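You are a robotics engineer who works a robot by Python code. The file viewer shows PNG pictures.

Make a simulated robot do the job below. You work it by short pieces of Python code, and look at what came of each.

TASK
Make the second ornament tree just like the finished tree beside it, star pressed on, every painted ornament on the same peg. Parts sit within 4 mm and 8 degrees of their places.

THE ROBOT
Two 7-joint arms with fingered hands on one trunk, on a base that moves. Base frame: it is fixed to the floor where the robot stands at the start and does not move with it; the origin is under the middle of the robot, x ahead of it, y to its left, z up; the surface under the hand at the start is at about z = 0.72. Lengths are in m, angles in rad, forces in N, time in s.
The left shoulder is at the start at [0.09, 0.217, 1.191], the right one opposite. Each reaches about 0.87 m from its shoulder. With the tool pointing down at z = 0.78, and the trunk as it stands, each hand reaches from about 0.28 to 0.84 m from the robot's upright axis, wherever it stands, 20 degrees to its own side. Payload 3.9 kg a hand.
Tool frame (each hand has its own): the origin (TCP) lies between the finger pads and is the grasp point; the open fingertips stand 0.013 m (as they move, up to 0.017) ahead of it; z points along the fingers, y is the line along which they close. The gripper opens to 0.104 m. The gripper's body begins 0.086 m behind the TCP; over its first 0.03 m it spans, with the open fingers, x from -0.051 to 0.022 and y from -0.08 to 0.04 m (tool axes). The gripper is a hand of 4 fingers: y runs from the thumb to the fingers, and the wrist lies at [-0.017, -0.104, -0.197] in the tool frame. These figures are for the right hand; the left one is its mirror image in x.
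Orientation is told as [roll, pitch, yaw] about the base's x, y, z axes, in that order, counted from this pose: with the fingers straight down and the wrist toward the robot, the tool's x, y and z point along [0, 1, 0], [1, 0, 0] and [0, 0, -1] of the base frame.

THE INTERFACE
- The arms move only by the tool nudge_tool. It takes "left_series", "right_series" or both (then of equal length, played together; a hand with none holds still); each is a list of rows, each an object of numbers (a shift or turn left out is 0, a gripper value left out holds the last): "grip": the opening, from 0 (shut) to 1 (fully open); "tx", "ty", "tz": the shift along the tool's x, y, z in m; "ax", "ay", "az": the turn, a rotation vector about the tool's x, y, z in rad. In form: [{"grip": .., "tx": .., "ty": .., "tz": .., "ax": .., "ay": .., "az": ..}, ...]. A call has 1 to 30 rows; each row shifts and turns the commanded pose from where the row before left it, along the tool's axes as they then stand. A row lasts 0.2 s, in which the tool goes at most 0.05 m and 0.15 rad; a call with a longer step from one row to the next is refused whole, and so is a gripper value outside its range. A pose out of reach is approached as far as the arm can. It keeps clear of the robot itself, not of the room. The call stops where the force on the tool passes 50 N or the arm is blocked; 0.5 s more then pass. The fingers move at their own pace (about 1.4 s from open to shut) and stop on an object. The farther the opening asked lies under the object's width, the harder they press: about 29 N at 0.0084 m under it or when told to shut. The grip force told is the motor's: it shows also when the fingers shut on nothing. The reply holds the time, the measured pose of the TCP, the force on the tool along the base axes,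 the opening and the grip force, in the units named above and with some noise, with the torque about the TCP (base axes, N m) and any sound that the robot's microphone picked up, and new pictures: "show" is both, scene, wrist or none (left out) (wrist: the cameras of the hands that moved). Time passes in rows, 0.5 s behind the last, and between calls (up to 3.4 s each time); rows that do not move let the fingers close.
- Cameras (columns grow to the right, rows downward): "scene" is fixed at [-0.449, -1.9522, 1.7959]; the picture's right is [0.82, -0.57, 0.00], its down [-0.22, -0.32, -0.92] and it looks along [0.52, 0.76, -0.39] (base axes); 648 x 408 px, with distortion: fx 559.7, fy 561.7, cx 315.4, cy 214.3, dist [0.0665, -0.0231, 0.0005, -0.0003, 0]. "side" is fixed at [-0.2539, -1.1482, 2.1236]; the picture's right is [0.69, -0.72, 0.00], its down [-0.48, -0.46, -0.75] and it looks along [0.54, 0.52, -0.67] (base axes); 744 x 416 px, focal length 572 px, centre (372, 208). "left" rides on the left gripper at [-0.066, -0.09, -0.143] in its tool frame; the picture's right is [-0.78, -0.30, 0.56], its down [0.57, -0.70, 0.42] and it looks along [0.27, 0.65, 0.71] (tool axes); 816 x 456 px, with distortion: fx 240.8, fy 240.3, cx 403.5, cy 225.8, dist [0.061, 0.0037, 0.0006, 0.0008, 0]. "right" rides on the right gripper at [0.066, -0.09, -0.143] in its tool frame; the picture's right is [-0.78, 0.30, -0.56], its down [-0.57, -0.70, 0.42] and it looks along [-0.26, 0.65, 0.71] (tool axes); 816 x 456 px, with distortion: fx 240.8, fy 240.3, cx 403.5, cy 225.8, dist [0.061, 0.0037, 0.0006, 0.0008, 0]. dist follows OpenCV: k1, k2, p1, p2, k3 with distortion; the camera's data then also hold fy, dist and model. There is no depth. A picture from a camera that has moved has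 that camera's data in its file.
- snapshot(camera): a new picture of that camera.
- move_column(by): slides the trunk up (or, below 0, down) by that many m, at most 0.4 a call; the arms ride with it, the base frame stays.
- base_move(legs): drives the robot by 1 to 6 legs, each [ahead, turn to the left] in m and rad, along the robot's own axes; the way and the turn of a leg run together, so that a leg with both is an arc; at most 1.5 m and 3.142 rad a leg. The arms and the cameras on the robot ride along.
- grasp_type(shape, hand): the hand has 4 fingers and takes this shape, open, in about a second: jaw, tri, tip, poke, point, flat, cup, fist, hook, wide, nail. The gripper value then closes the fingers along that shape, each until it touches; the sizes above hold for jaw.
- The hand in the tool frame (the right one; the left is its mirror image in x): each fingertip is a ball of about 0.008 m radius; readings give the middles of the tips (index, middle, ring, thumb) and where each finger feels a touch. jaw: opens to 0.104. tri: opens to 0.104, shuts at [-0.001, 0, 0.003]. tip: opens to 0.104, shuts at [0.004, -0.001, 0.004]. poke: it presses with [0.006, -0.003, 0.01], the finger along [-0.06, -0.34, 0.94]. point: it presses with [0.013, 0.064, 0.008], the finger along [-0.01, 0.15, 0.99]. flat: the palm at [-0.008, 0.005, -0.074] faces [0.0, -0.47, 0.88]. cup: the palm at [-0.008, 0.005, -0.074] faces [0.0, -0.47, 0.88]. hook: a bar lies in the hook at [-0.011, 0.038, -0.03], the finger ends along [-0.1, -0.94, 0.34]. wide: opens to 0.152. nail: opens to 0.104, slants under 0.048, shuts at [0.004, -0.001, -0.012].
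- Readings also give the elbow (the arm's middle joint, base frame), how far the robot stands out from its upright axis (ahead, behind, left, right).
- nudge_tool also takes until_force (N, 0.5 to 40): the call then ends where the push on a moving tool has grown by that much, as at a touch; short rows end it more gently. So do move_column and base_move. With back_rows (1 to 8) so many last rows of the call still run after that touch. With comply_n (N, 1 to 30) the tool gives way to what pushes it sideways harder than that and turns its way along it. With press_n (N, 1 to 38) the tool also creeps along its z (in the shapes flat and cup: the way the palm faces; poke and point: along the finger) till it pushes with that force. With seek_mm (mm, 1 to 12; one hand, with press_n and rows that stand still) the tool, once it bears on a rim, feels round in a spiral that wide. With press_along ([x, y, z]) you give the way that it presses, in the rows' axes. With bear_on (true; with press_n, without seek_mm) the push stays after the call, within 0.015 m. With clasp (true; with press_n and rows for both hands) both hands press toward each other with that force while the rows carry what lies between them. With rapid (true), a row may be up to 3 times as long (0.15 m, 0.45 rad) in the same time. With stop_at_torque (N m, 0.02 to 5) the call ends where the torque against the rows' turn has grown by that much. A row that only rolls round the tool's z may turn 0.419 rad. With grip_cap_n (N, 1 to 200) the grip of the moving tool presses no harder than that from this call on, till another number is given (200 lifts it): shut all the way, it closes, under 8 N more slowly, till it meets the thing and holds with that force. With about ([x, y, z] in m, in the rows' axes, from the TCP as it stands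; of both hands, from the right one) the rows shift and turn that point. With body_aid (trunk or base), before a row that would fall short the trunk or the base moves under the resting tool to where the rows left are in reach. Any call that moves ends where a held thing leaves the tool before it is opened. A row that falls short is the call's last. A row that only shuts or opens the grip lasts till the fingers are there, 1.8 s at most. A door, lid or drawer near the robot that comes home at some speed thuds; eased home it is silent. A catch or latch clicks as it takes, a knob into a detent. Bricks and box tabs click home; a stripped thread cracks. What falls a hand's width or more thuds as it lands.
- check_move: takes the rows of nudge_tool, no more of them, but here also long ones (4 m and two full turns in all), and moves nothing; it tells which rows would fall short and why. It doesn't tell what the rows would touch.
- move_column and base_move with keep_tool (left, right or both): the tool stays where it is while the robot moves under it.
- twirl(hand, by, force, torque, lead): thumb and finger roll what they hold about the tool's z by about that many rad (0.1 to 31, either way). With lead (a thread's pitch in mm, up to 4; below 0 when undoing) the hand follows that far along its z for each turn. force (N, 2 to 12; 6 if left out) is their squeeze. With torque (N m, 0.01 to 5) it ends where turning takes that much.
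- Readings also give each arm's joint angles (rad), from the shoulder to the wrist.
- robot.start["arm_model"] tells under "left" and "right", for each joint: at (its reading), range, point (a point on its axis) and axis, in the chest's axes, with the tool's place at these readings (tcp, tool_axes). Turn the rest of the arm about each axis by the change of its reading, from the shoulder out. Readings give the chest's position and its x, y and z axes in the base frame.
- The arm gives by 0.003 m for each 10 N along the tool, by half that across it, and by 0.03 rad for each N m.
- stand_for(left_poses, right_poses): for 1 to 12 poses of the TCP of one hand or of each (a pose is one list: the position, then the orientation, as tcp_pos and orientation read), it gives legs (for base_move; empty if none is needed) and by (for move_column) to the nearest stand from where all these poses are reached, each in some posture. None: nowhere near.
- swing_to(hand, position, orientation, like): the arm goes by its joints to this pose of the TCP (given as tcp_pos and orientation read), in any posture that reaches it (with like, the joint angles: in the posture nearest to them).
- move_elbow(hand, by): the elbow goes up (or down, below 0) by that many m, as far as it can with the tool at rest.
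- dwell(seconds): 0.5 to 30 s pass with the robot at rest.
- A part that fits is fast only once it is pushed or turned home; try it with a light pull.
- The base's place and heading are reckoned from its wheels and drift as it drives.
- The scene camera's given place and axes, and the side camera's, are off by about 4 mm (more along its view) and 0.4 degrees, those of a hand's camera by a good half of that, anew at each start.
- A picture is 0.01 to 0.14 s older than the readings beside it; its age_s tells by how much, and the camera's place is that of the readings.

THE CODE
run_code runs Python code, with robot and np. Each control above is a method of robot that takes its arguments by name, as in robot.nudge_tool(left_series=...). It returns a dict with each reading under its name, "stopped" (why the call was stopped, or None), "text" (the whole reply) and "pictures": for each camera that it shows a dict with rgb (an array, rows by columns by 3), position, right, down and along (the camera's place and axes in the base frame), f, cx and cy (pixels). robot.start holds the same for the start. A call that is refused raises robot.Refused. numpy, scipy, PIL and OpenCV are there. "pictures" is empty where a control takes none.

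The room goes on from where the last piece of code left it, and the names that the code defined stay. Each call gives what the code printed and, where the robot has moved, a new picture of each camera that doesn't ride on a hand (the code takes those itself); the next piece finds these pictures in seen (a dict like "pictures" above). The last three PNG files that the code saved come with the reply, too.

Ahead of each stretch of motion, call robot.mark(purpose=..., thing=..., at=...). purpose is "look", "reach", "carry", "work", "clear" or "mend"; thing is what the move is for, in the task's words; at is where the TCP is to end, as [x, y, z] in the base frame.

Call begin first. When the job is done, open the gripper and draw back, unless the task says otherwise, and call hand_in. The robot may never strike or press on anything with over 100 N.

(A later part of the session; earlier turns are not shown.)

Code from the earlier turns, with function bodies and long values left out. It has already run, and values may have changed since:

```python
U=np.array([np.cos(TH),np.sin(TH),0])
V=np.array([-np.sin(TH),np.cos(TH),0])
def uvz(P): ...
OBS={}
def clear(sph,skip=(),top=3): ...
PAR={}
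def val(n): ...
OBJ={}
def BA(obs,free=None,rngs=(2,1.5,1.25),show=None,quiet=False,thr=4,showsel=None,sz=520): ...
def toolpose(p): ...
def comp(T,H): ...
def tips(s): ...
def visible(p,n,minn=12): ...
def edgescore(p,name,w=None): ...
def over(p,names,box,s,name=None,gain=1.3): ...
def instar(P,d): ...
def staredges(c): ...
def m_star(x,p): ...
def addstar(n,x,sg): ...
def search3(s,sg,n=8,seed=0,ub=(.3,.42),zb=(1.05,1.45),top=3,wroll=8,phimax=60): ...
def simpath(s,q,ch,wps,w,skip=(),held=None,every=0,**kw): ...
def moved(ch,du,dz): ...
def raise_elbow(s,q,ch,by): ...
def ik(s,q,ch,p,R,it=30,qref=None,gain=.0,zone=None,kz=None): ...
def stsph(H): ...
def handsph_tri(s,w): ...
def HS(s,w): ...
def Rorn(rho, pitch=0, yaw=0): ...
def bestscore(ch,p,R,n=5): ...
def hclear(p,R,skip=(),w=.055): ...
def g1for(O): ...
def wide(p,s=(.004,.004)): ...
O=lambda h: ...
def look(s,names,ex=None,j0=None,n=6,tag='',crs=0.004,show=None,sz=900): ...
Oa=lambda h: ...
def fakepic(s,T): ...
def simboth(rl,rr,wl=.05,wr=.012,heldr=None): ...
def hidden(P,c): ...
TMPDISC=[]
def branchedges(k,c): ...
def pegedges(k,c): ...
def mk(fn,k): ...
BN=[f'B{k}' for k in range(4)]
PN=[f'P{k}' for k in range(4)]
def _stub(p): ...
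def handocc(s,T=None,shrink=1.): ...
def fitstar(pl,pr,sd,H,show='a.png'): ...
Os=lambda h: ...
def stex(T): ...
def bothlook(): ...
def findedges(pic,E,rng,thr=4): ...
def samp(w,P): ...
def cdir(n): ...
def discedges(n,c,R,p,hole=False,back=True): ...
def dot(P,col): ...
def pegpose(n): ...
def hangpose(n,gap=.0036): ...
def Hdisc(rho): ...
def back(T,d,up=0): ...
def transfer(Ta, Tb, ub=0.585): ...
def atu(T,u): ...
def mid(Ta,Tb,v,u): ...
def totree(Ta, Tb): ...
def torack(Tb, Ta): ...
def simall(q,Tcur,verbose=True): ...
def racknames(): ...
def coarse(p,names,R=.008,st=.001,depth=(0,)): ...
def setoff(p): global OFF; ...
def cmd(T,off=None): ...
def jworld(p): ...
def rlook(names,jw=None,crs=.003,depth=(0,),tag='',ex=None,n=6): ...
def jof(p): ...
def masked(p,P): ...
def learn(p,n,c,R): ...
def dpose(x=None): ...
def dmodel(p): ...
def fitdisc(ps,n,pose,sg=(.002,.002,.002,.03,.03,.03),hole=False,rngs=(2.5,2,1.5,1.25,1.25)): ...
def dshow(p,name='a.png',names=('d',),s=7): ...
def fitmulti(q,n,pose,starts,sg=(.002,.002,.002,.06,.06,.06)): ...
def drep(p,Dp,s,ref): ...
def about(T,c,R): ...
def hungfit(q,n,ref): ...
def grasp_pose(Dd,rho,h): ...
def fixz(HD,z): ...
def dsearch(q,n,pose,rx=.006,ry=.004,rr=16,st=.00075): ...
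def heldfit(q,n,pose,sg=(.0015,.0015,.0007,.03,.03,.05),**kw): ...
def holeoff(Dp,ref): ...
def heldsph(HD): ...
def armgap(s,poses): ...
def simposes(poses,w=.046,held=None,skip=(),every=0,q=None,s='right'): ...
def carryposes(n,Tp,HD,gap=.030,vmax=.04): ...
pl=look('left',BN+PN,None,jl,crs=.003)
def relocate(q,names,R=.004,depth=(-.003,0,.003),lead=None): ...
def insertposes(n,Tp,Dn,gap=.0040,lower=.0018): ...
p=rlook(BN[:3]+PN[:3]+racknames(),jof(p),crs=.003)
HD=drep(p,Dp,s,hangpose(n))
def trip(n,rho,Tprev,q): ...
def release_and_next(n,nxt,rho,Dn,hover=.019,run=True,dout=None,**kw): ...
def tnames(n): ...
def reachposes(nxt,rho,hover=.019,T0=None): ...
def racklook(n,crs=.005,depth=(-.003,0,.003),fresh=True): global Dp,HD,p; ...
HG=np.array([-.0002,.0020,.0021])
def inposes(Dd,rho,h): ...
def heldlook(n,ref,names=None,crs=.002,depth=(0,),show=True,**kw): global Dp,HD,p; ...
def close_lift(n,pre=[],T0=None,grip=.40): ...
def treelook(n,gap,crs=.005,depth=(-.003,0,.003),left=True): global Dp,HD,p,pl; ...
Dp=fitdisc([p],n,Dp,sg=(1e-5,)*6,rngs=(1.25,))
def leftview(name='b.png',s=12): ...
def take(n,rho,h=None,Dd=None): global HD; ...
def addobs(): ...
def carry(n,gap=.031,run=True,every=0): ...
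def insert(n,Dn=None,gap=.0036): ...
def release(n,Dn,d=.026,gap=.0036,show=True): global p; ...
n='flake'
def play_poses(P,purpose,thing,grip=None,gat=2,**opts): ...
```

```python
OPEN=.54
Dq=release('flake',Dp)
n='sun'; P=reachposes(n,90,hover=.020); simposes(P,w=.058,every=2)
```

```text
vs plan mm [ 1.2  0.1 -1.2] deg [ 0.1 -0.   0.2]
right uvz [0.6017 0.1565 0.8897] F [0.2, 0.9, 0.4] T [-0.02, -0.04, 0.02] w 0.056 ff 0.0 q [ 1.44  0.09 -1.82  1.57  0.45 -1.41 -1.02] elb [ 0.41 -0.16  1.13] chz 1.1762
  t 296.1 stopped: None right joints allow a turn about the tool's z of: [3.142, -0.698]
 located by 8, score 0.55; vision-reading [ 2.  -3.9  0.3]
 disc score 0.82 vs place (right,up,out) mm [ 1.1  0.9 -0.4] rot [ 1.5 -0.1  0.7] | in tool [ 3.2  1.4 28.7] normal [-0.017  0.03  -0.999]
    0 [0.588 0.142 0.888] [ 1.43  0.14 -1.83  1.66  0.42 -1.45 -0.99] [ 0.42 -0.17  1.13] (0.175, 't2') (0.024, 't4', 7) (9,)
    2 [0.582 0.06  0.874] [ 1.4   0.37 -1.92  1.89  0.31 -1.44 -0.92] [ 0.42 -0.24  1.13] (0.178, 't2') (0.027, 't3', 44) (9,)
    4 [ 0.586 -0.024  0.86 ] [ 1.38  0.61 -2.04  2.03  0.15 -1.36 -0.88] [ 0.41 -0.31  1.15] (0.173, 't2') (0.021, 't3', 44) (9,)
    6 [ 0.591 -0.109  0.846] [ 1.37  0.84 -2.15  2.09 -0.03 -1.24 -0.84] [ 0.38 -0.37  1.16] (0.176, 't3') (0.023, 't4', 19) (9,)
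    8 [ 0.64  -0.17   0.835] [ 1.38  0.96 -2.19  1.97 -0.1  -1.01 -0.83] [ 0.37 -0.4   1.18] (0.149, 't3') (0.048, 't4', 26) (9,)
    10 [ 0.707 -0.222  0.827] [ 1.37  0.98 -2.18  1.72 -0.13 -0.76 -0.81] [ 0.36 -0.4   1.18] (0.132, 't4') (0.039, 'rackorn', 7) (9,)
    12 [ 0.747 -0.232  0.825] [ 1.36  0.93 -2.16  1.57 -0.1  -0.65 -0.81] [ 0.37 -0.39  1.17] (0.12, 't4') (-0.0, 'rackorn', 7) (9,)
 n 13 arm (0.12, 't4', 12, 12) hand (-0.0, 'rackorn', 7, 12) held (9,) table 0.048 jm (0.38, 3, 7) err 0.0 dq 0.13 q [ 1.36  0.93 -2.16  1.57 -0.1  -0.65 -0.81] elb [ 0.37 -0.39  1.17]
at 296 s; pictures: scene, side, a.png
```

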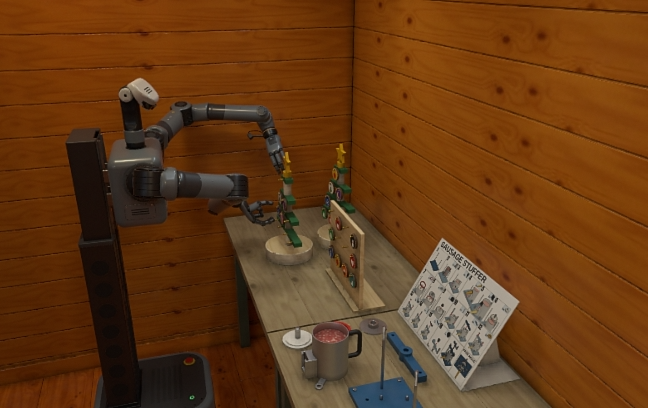

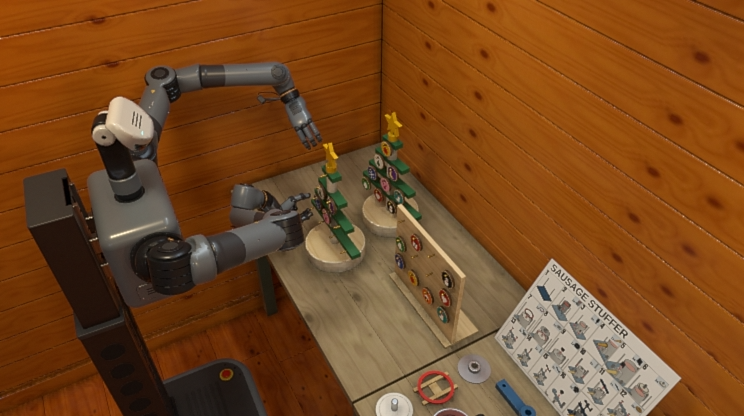

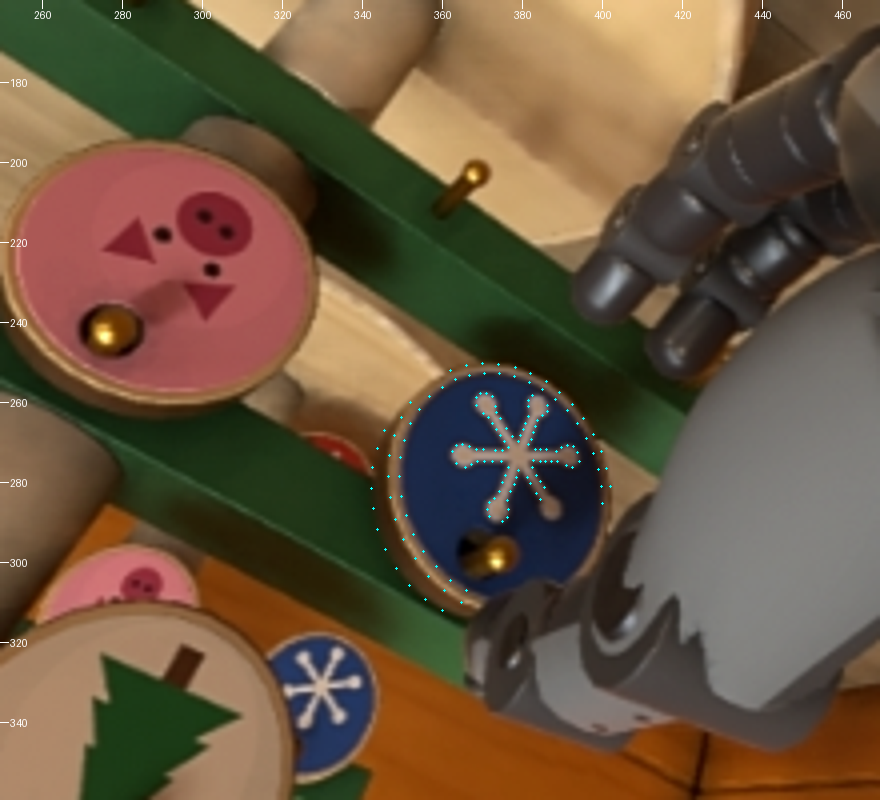

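```python
r=play_poses(P,'reach','sun ornament'); tips('right'); racklook(n)
```

```text
vs plan mm [-1.2  0.3  1. ] deg [0.2 0.1 0. ]
right uvz [ 0.7457 -0.2314  0.8261] F [-0.4, 0.1, -0.3] T [0.0, -0.02, 0.0] w 0.056 ff 0.0 q [ 1.37  0.94 -2.15  1.59 -0.09 -0.65 -0.82] elb [ 0.37 -0.39  1.17] chz 1.1738
  t 299.3 stopped: None right joints allow a turn about the tool's z of: [0.524, -2.967]
  tips [[0.0101, 0.0367, 0.0035], [-0.0111, 0.0364, 0.0049], [-0.031, -0.0062, -0.0545], [0.0008, -0.0367, 0.0032]] []
 located by 7, score 0.61; vision-reading [ 4.3 -5.6 -1. ]
 motif edges 65
 disc score 0.78 vs place (right,up,out) mm [0. 0. 0.] rot [-0.   0.1  0. ] | in tool [-2.2  2.3 19.6] normal [ 0.     0.008 -1.   ]
at 299 s; pictures: scene, side, a.png
```

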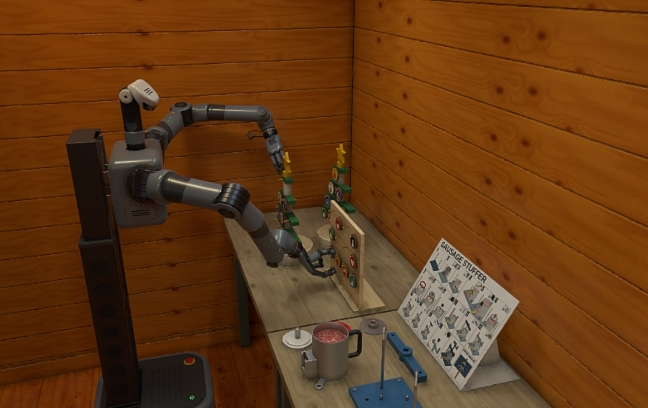

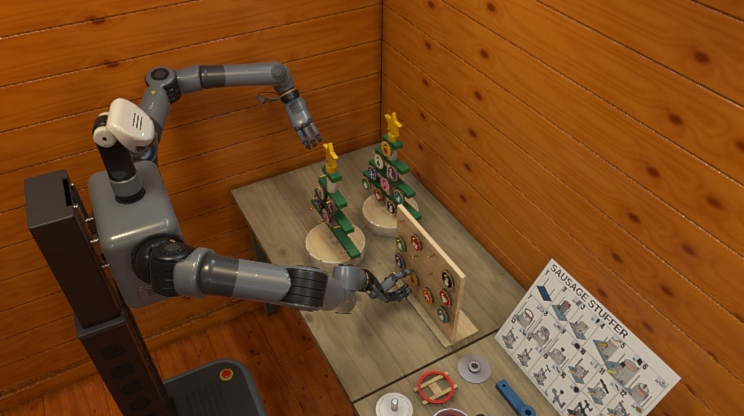

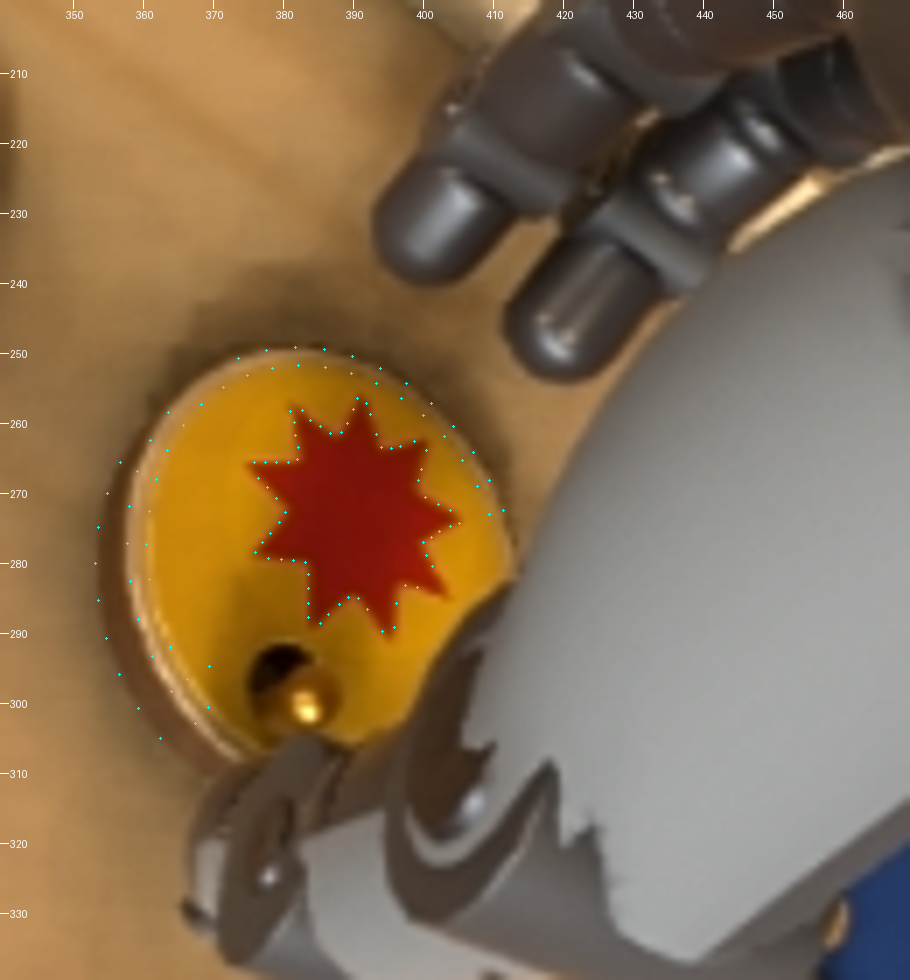

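```python
take('sun',90,(-.0006,.0021,.0021))
```

```text
vs plan mm [-1.6 -0.7 -0.1] deg [ 0.3  0.1 -0.4]
right uvz [ 0.7624 -0.2306  0.8274] F [-0.2, 1.0, -0.2] T [-0.01, 0.0, -0.02] w 0.0461 ff 5.1 q [ 1.37  0.9  -2.14  1.53 -0.06 -0.63 -0.83] elb [ 0.38 -0.38  1.17] chz 1.1738
  t 301.7 stopped: None right_touch: [[0.0073, 0.0252, 0.0039], [-0.0093, 0.0245, 0.0048], -, [-0.0004, -0.0262, 0.0028]] right joints allow a turn about the tool's z of: [0.524, -2.967]
  tips [[0.0098, 0.0312, 0.004], [-0.0107, 0.031, 0.005], [-0.0303, -0.0065, -0.0599], [0.0, -0.0324, 0.0036]] ['right_touch: [[0.0073, 0.0252, 0.0039], [-0.0093, 0.0245, 0.0048], None, [-0.0004, -0.0262, 0.0028]]']
 located by 7, score 0.56; vision-reading [ 4.3 -5.6 -0.8]
 disc score 0.75 vs place (right,up,out) mm [0.3 2.1 0.8] rot [0.9 1.6 0.4] | in tool [-1.3  1.8  2.2] normal [ 0.035  0.017 -0.999]
 hole vs peg [ 0.2 -0.4  1.1]
at 302 s; pictures: scene, side, a.png
```

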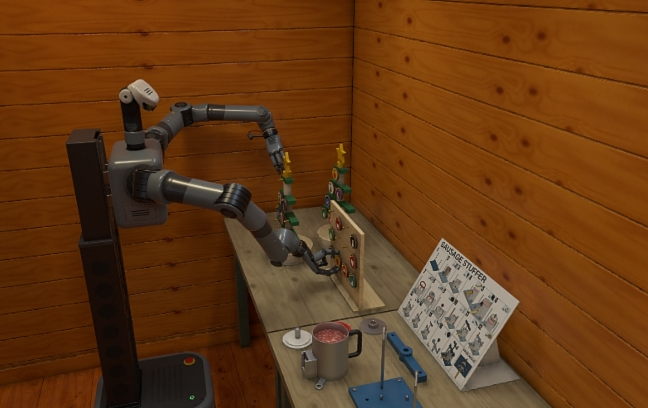

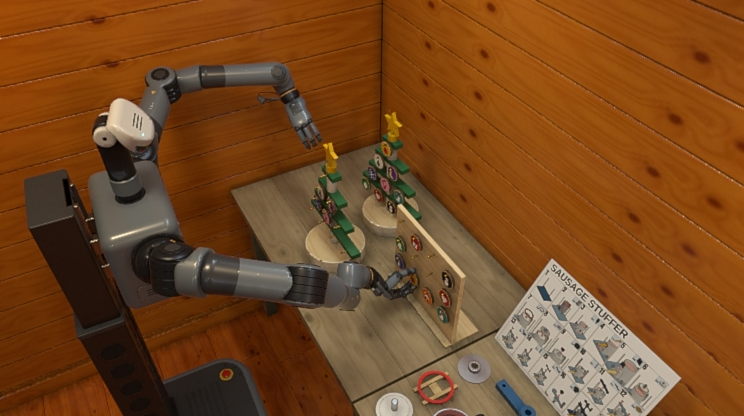

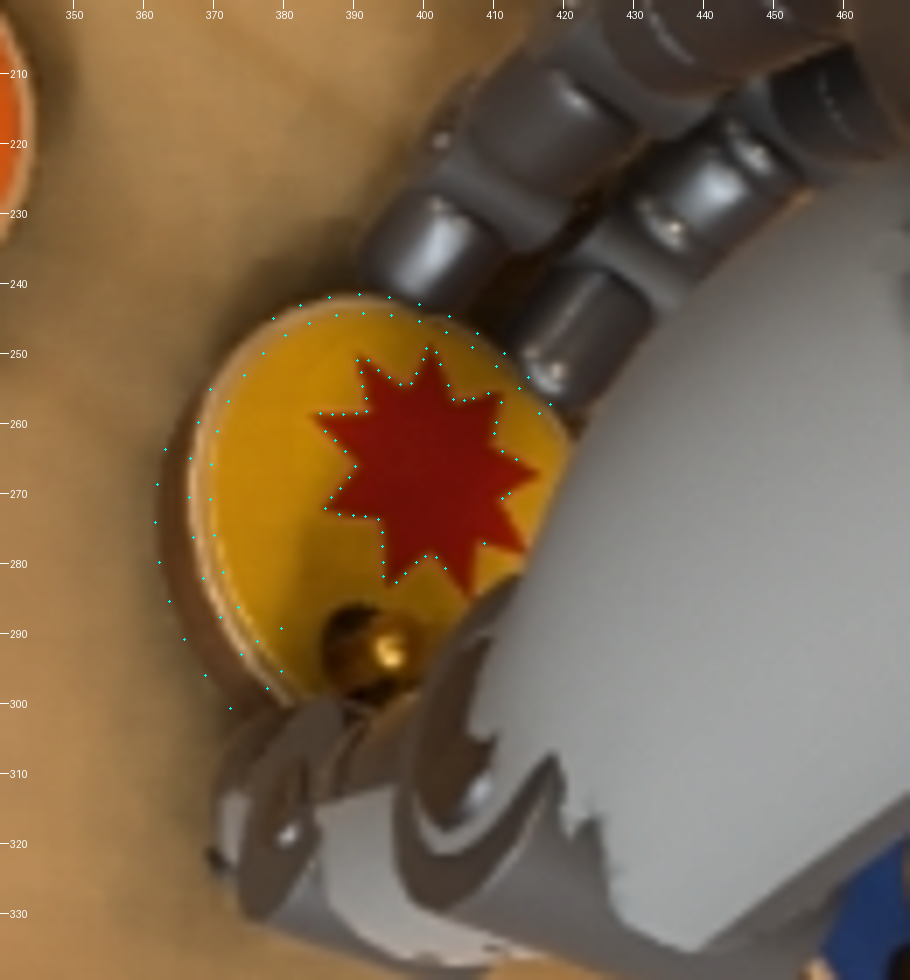

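```python
carry('sun',gap=.031)
```

```text
n 12 arm (0.135, 't3', 12, 0) hand (0.011, 't1', 44, 11) held (0.011, 't1', 1, 11) table 0.067 jm (0.23, 4, 5) err 0.0 dq 0.3 q [ 1.77  0.51 -1.71  2.07  0.74 -1.48 -1.04] elb [ 0.42 -0.24  1.26]
 other arm 0.163
  vs plan mm [-0.7  2.8 -0.6] deg [-0.2  0.   0.1]
right uvz [0.5985 0.0769 1.041 ] F [-0.1, -0.7, -0.5] T [-0.04, -0.01, 0.0] w 0.0453 ff 4.9 q [ 1.76  0.5  -1.71  2.06  0.73 -1.49 -1.04] elb [ 0.42 -0.24  1.26] chz 1.1755
  t 305.6 stopped: None right_touch: [[0.0076, 0.0246, 0.0041], [-0.0093, 0.025, 0.0034], -, [-0.0002, -0.0262, 0.0041]] right joints allow a turn about the tool's z of: [4.014, -1.396]
  tips [[0.0098, 0.0302, 0.0037], [-0.0107, 0.0307, 0.0039], [-0.0304, -0.0047, -0.063], [-0.0007, -0.0327, 0.0026]] ['right_touch: [[0.0076, 0.0246, 0.0041], [-0.0093, 0.025, 0.0034], None, [-0.0002, -0.0262, 0.0041]]']
 located by 11, score 0.65; vision-reading [ 3.5 -5.4  0.7]
 disc score 0.73 vs place (right,up,out) mm [-3.5  3.8 27.3] rot [-0.1  0.4  0.2] | in tool [-1.4  1.5  2.5] normal [ 0.039  0.01  -0.999]
 hole vs peg [-3.6  1.3 27.3]
  {'B0': 0.76, 'B1': 0.67, 'B2': 0.61, 'B3': 0.2, 'P0': 0.71, 'P1': 0.53}
 located by ['B0', 'B1', 'B2', 'B3', 'P0', 'P1', 'P2', 'P3'] j [ 1.2  0.7 -3.4  0.8  1.3  4.5] score 0.55
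 with left camera: hole vs peg [-3.7  1.  26.8] score 0.11
at 306 s; pictures: scene, side, a.png
```

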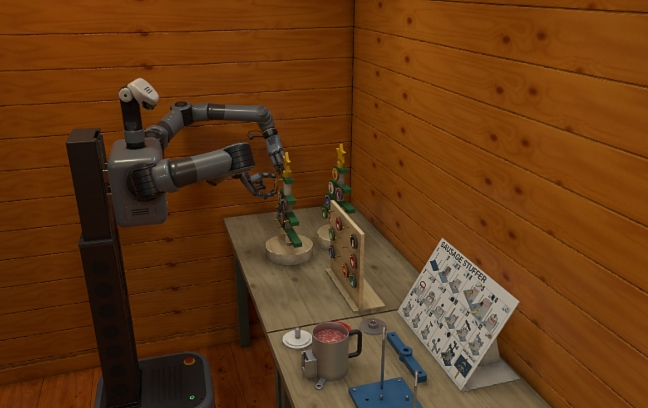

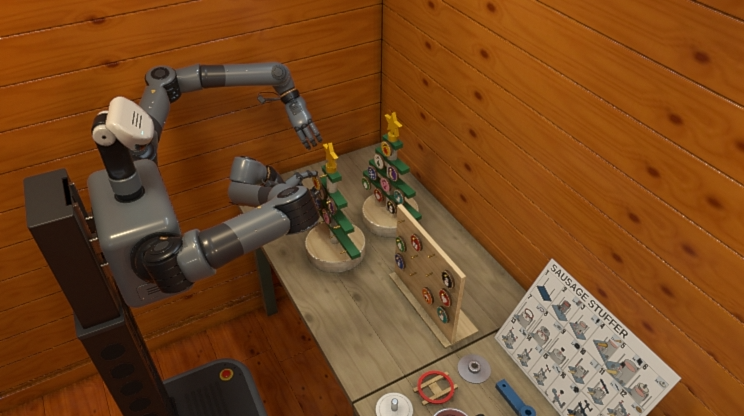

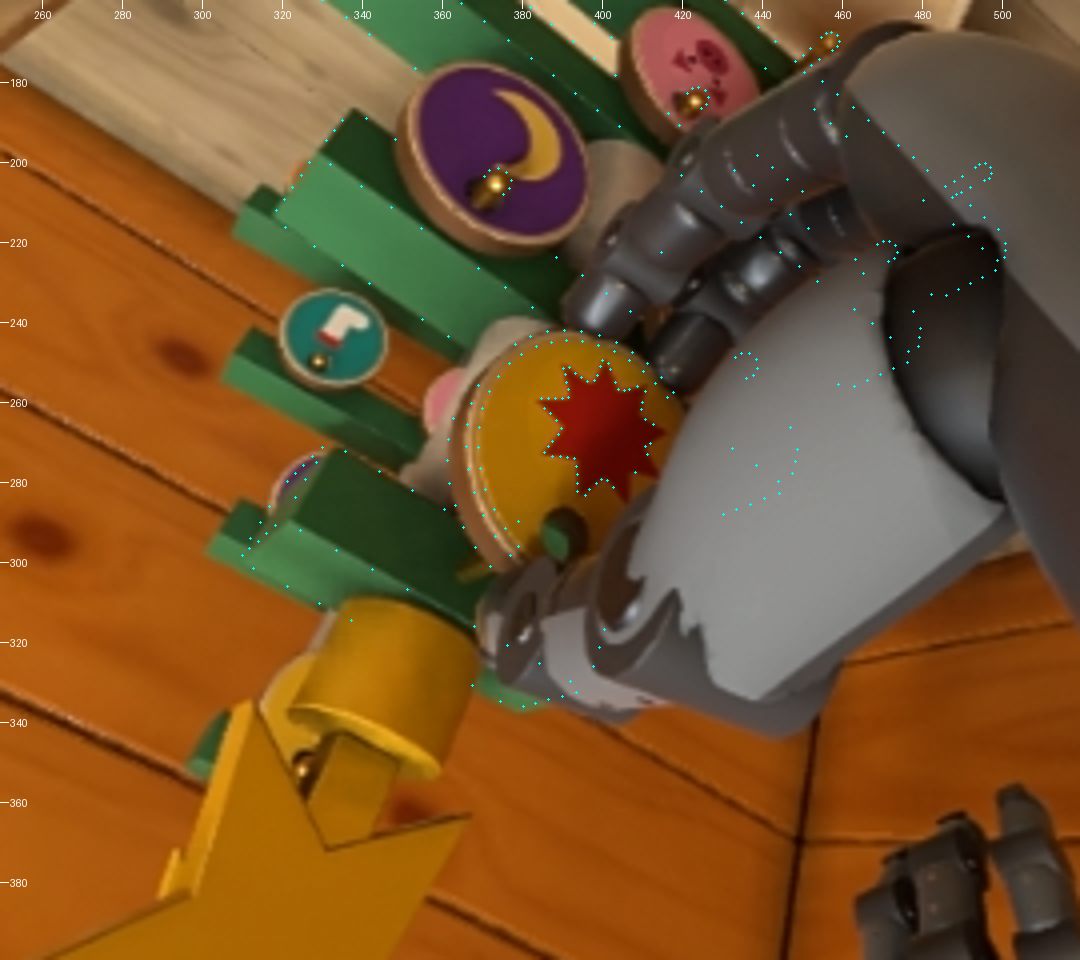

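```python
TMPDISC[:]=[Dp]; T3o=val('T3').copy()
PAR['T3']['s'][:3]=.0015; val('T3')[:3]+=V*.0015; PAR['T3']['m'][:]=val('T3')
obs=[(p,k) for k in BN+PN+racknames() if visible(p,k)]+[(pl,k) for k in BN+PN if visible(pl,k)]
BA(obs,free=['j','T3'],rngs=(3,2,1.5,1.25,1.25),thr=3)
print(uvz(val('T3')[:3]).round(4),np.degrees(val('T3')[3:]).round(2),(uvz(val('T3')[:3]-T3o[:3])*1000).round(1),[(k,round(float(edgescore(q,k)),2)) for q,k in obs if k[1]=='3'])
setoff(p); Dp,s=heldfit(p,n,comp(toolpose(p),HD),rx=.002,ry=.002,rr=4); HD=drep(p,Dp,s,hangpose(n)); print(holeoff(Dp,hangpose(n)))
E=OBJ['P3'][1]; TMPDISC[:]=[]; over(p,['B3','P3'],(300,255,410,345),10,'a.png'); leftview()
```

```text
T3 [ 0.6502 -0.1299  1.0643 -0.2905 -0.0025  0.004 ] sd [0.0002 0.0001 0.0001 0.0031 0.0029 0.003 ]
j157:B0:58:0.27 j157:B1:36:0.27 j157:B2:25:0.27 j157:B3:26:0.32 j157:P0:29:0.27 j157:P1:20:0.36 j157:g_gift:72:0.19 j157:g_bell:75:0.14 j157:g_candle:75:0.29 j157:g_house:75:0.24 j157:rack:87:0.11 j158:B0:60:0.24 j158:B1:46:0.19 j158:B2:51:0.27 j158:B3:40:0.26 j158:P0:43:0.37 j158:P1:31:0.41 j158:P2:19:0.36 j158:P3:12:0.33
[0.6591 0.0716 1.0643] [-16.64  -0.14   0.23] [-0.6  1.1  0.5] [('B3', 0.42), ('B3', 0.63), ('P3', 0.59)]
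 disc score 0.73 vs place (right,up,out) mm [-2.1  3.2 26.5] rot [-0.4  0.8  0.2] | in tool [-1.4  1.6  2.8] normal [ 0.039  0.006 -0.999]
[-2.2  0.7 26.4]
at 306 s; pictures: a.png, b.png
```

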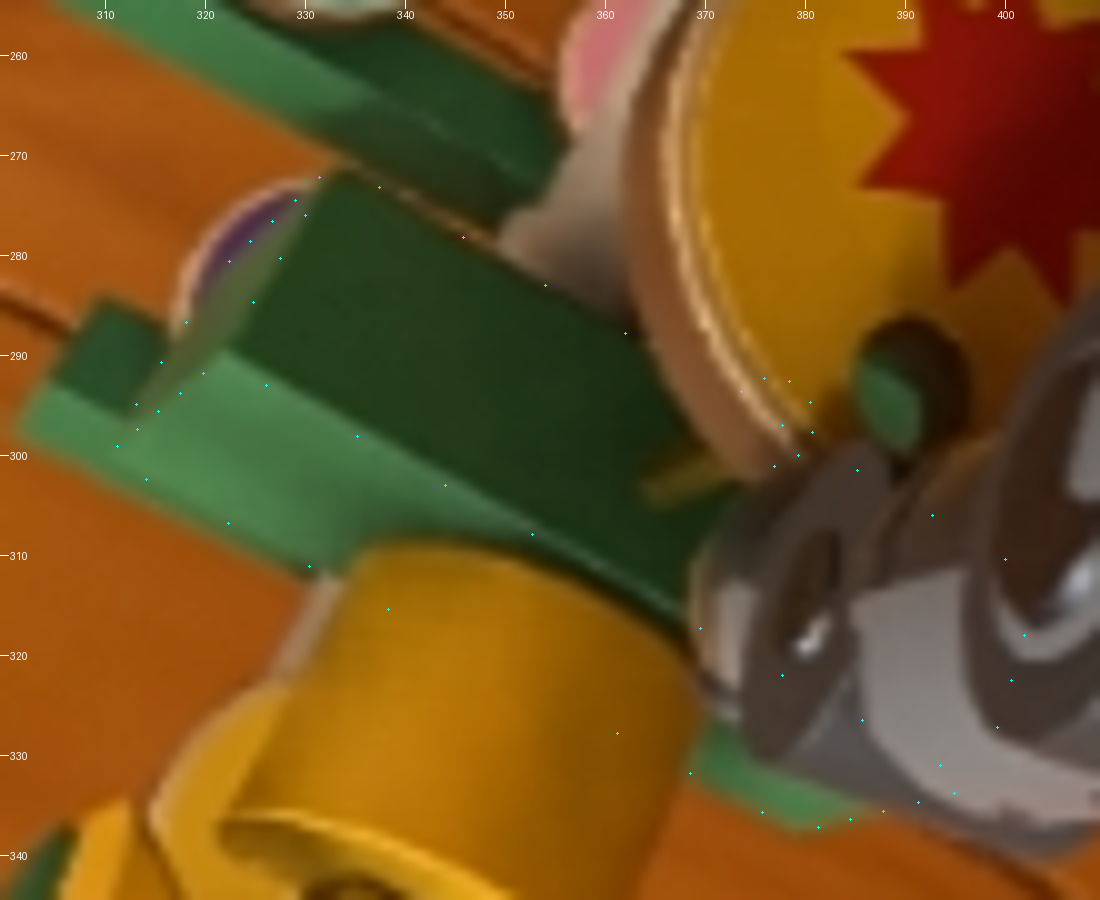

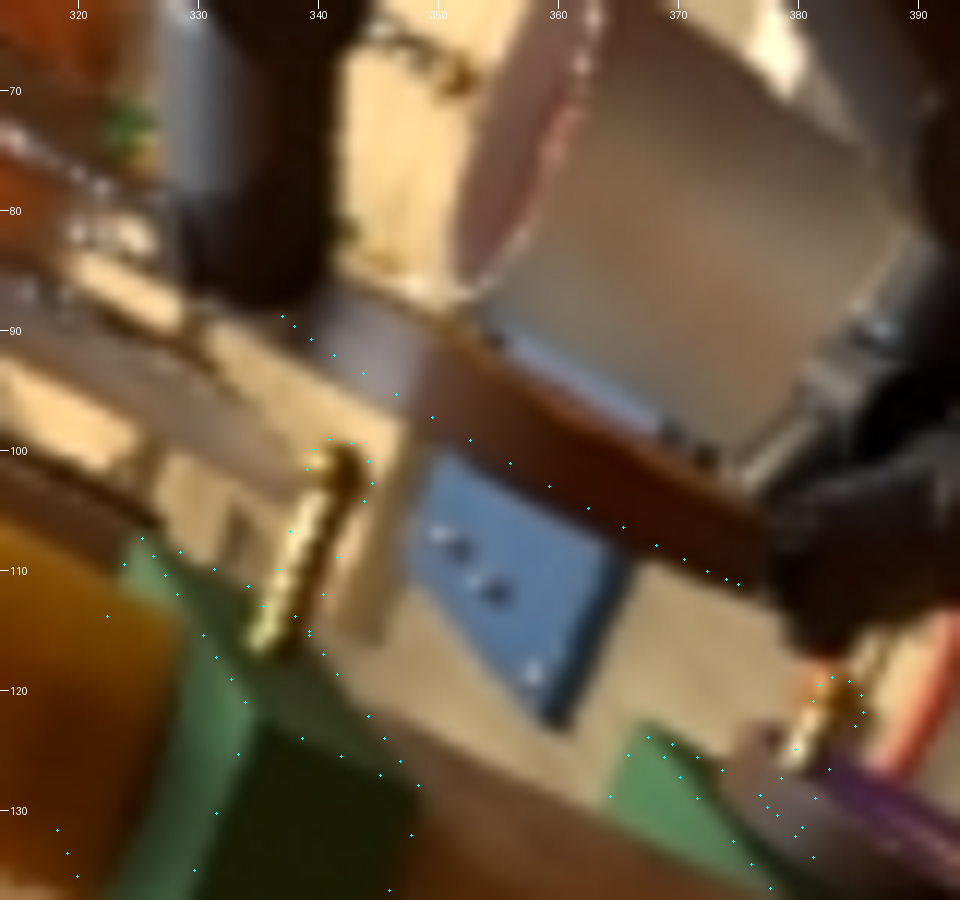

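```python
PAR['T3']['m'][:]=val('T3'); PAR['T3']['s'][:3]=.0005
r=insert(n,(Dp[0]-V*.0005,Dp[1]),gap=.0046)
```

```text
vs plan mm [-0.5 -0.5 -0.9] deg [-0.1 -0.   0.1]
right uvz [0.6239 0.0733 1.0378] F [-0.3, -0.6, 1.3] T [-0.03, -0.01, 0.01] w 0.0461 ff 5.2 q [ 1.75  0.51 -1.72  2.    0.72 -1.43 -1.09] elb [ 0.42 -0.24  1.25] chz 1.1756
  t 307.3 stopped: None right_touch: [[0.0076, 0.0256, 0.0044], [-0.0088, 0.0257, 0.0041], -, [-0.0002, -0.0258, 0.003]] right joints allow a turn about the tool's z of: [4.014, -1.396]
  tips [[0.0098, 0.0302, 0.0037], [-0.0107, 0.0307, 0.0039], [-0.0304, -0.0047, -0.063], [-0.0007, -0.0327, 0.0026]] ['right_touch: [[0.0076, 0.0256, 0.0044], [-0.0088, 0.0257, 0.0041], None, [-0.0002, -0.0258, 0.003]]']
 located by 11, score 0.68; vision-reading [ 3.  -4.3  1.6]
 disc score 0.71 vs place (right,up,out) mm [0.5 0.9 2. ] rot [-0.2 -0.8  0.2] | in tool [-1.6  1.7  2.4] normal [ 0.01  0.01 -1.  ]
 hole vs peg [ 0.4 -1.6  2. ]
at 307 s; pictures: scene, side, a.png
```

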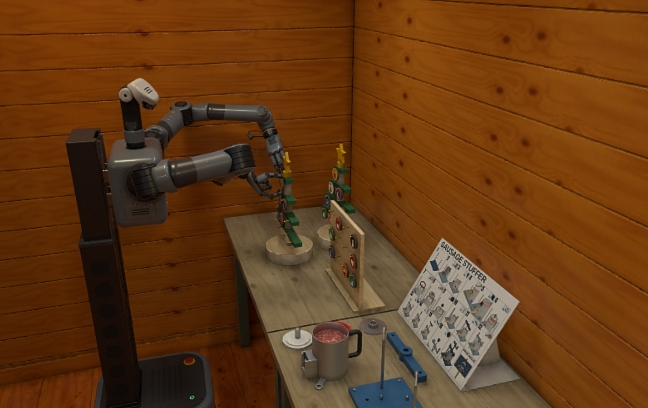

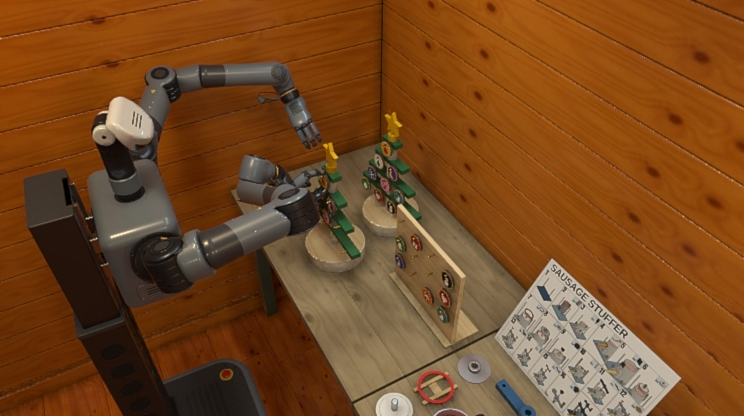

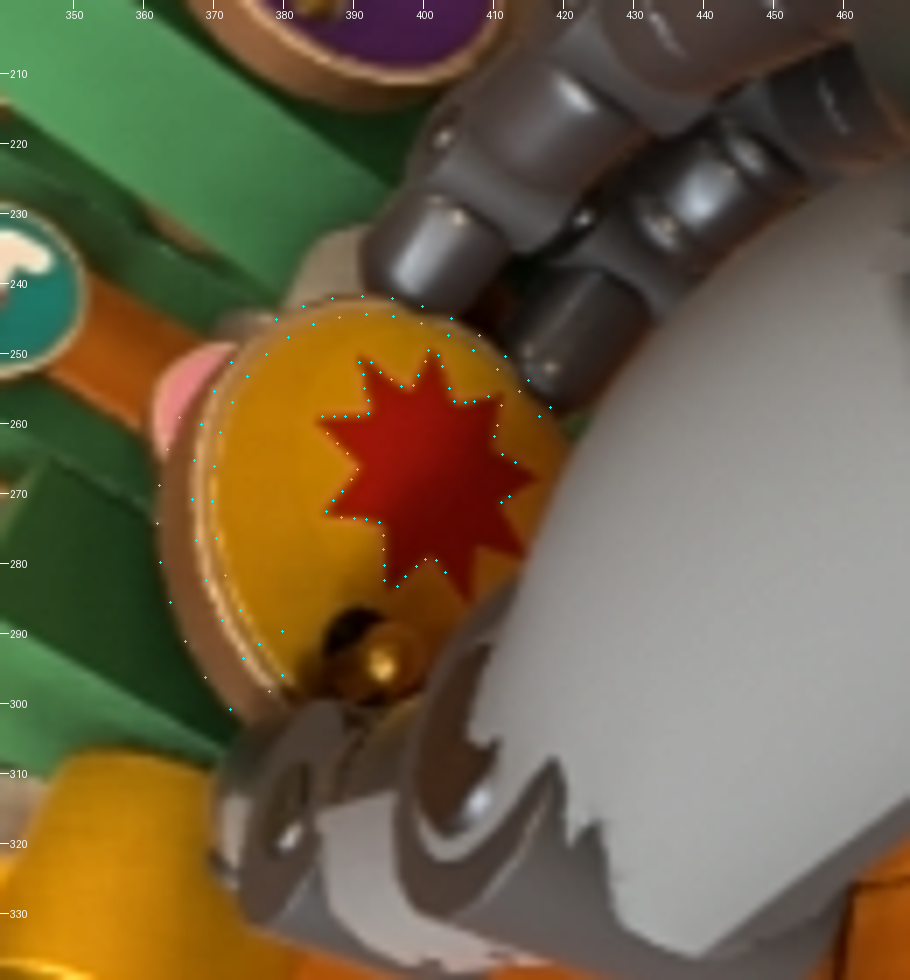

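```python
Dq=release('sun',Dp,gap=.0042)
print(OBS['base2'],OBS['table'])
def handclear(T,w,only):
    H=HS('right',w); S=np.c_[H[:,:3]@T[1].T+T[0],H[:,3]]; return clear(S,[k for k in OBS if k not in only],1)[0]
for m_ in ['house','bell','snowman','heart']:
    print(m_,[(rh,min(handclear(back(grasp_pose(hangpose(m_),rh,HG),d),.056,('base2',))[0] for d in (0,.015,.03,.05)),handclear(grasp_pose(hangpose(m_),rh,HG),.056,('table',))[0]) for rh in (70,80,90,100,110,130,140,150,160,168,175)])
```

```text
vs plan mm [-1.1  0.6  0. ] deg [-0.1 -0.1  0.2]
right uvz [0.5985 0.0742 1.0382] F [0.2, -0.3, 0.7] T [0.0, -0.02, -0.01] w 0.0555 ff 0.1 q [ 1.75  0.51 -1.71  2.07  0.72 -1.49 -1.04] elb [ 0.42 -0.24  1.25] chz 1.1756
  t 309.5 stopped: None right joints allow a turn about the tool's z of: [4.014, -1.396]
 located by 11, score 0.68; vision-reading [ 3.3 -5.6  1.1]
 disc score 0.76 vs place (right,up,out) mm [0.8 0.6 0.4] rot [ 0.3 -1.1  0.7] | in tool [-1.9  1.5 28.6] normal [ 0.004  0.018 -1.   ]
('c', array([0.66  , 0.072 , 0.7435]), array([0.1   , 0.0235]), 0) ('b', array([ 0.826 , -0.52  ,  0.6675]), array([0.374 , 1.08  , 0.0475]), 0)
house [(70, 0.01, 0.039), (80, 0.009, 0.039), (90, 0.007, 0.04), (100, 0.004, 0.039), (110, 0.004, 0.039), (130, 0.005, 0.044), (140, 0.004, 0.048), (150, 0.006, 0.054), (160, 0.01, 0.049), (168, 0.015, 0.034), (175, 0.02, 0.022)]
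bell [(70, 0.004, 0.039), (80, 0.005, 0.039), (90, 0.008, 0.04), (100, 0.012, 0.039), (110, 0.017, 0.039), (130, 0.029, 0.044), (140, 0.035, 0.048), (150, 0.041, 0.054), (160, 0.047, 0.049), (168, 0.041, 0.034), (175, 0.036, 0.022)]
snowman [(70, -0.013, 0.039), (80, -0.013, 0.039), (90, -0.012, 0.04), (100, -0.013, 0.039), (110, -0.013, 0.039), (130, -0.008, 0.044), (140, -0.004, 0.048), (150, 0.002, 0.054), (160, 0.008, 0.049), (168, 0.014, 0.034), (175, 0.019, 0.022)]
heart [(70, -0.013, 0.039), (80, -0.013, 0.039), (90, -0.012, 0.04), (100, -0.013, 0.039), (110, -0.013, 0.039), (130, -0.008, 0.044), (140, -0.003, 0.048), (150, 0.003, 0.054), (160, 0.011, 0.049), (168, 0.016, 0.034), (175, 0.021, 0.022)]
at 309 s; pictures: scene, side, a.png
```

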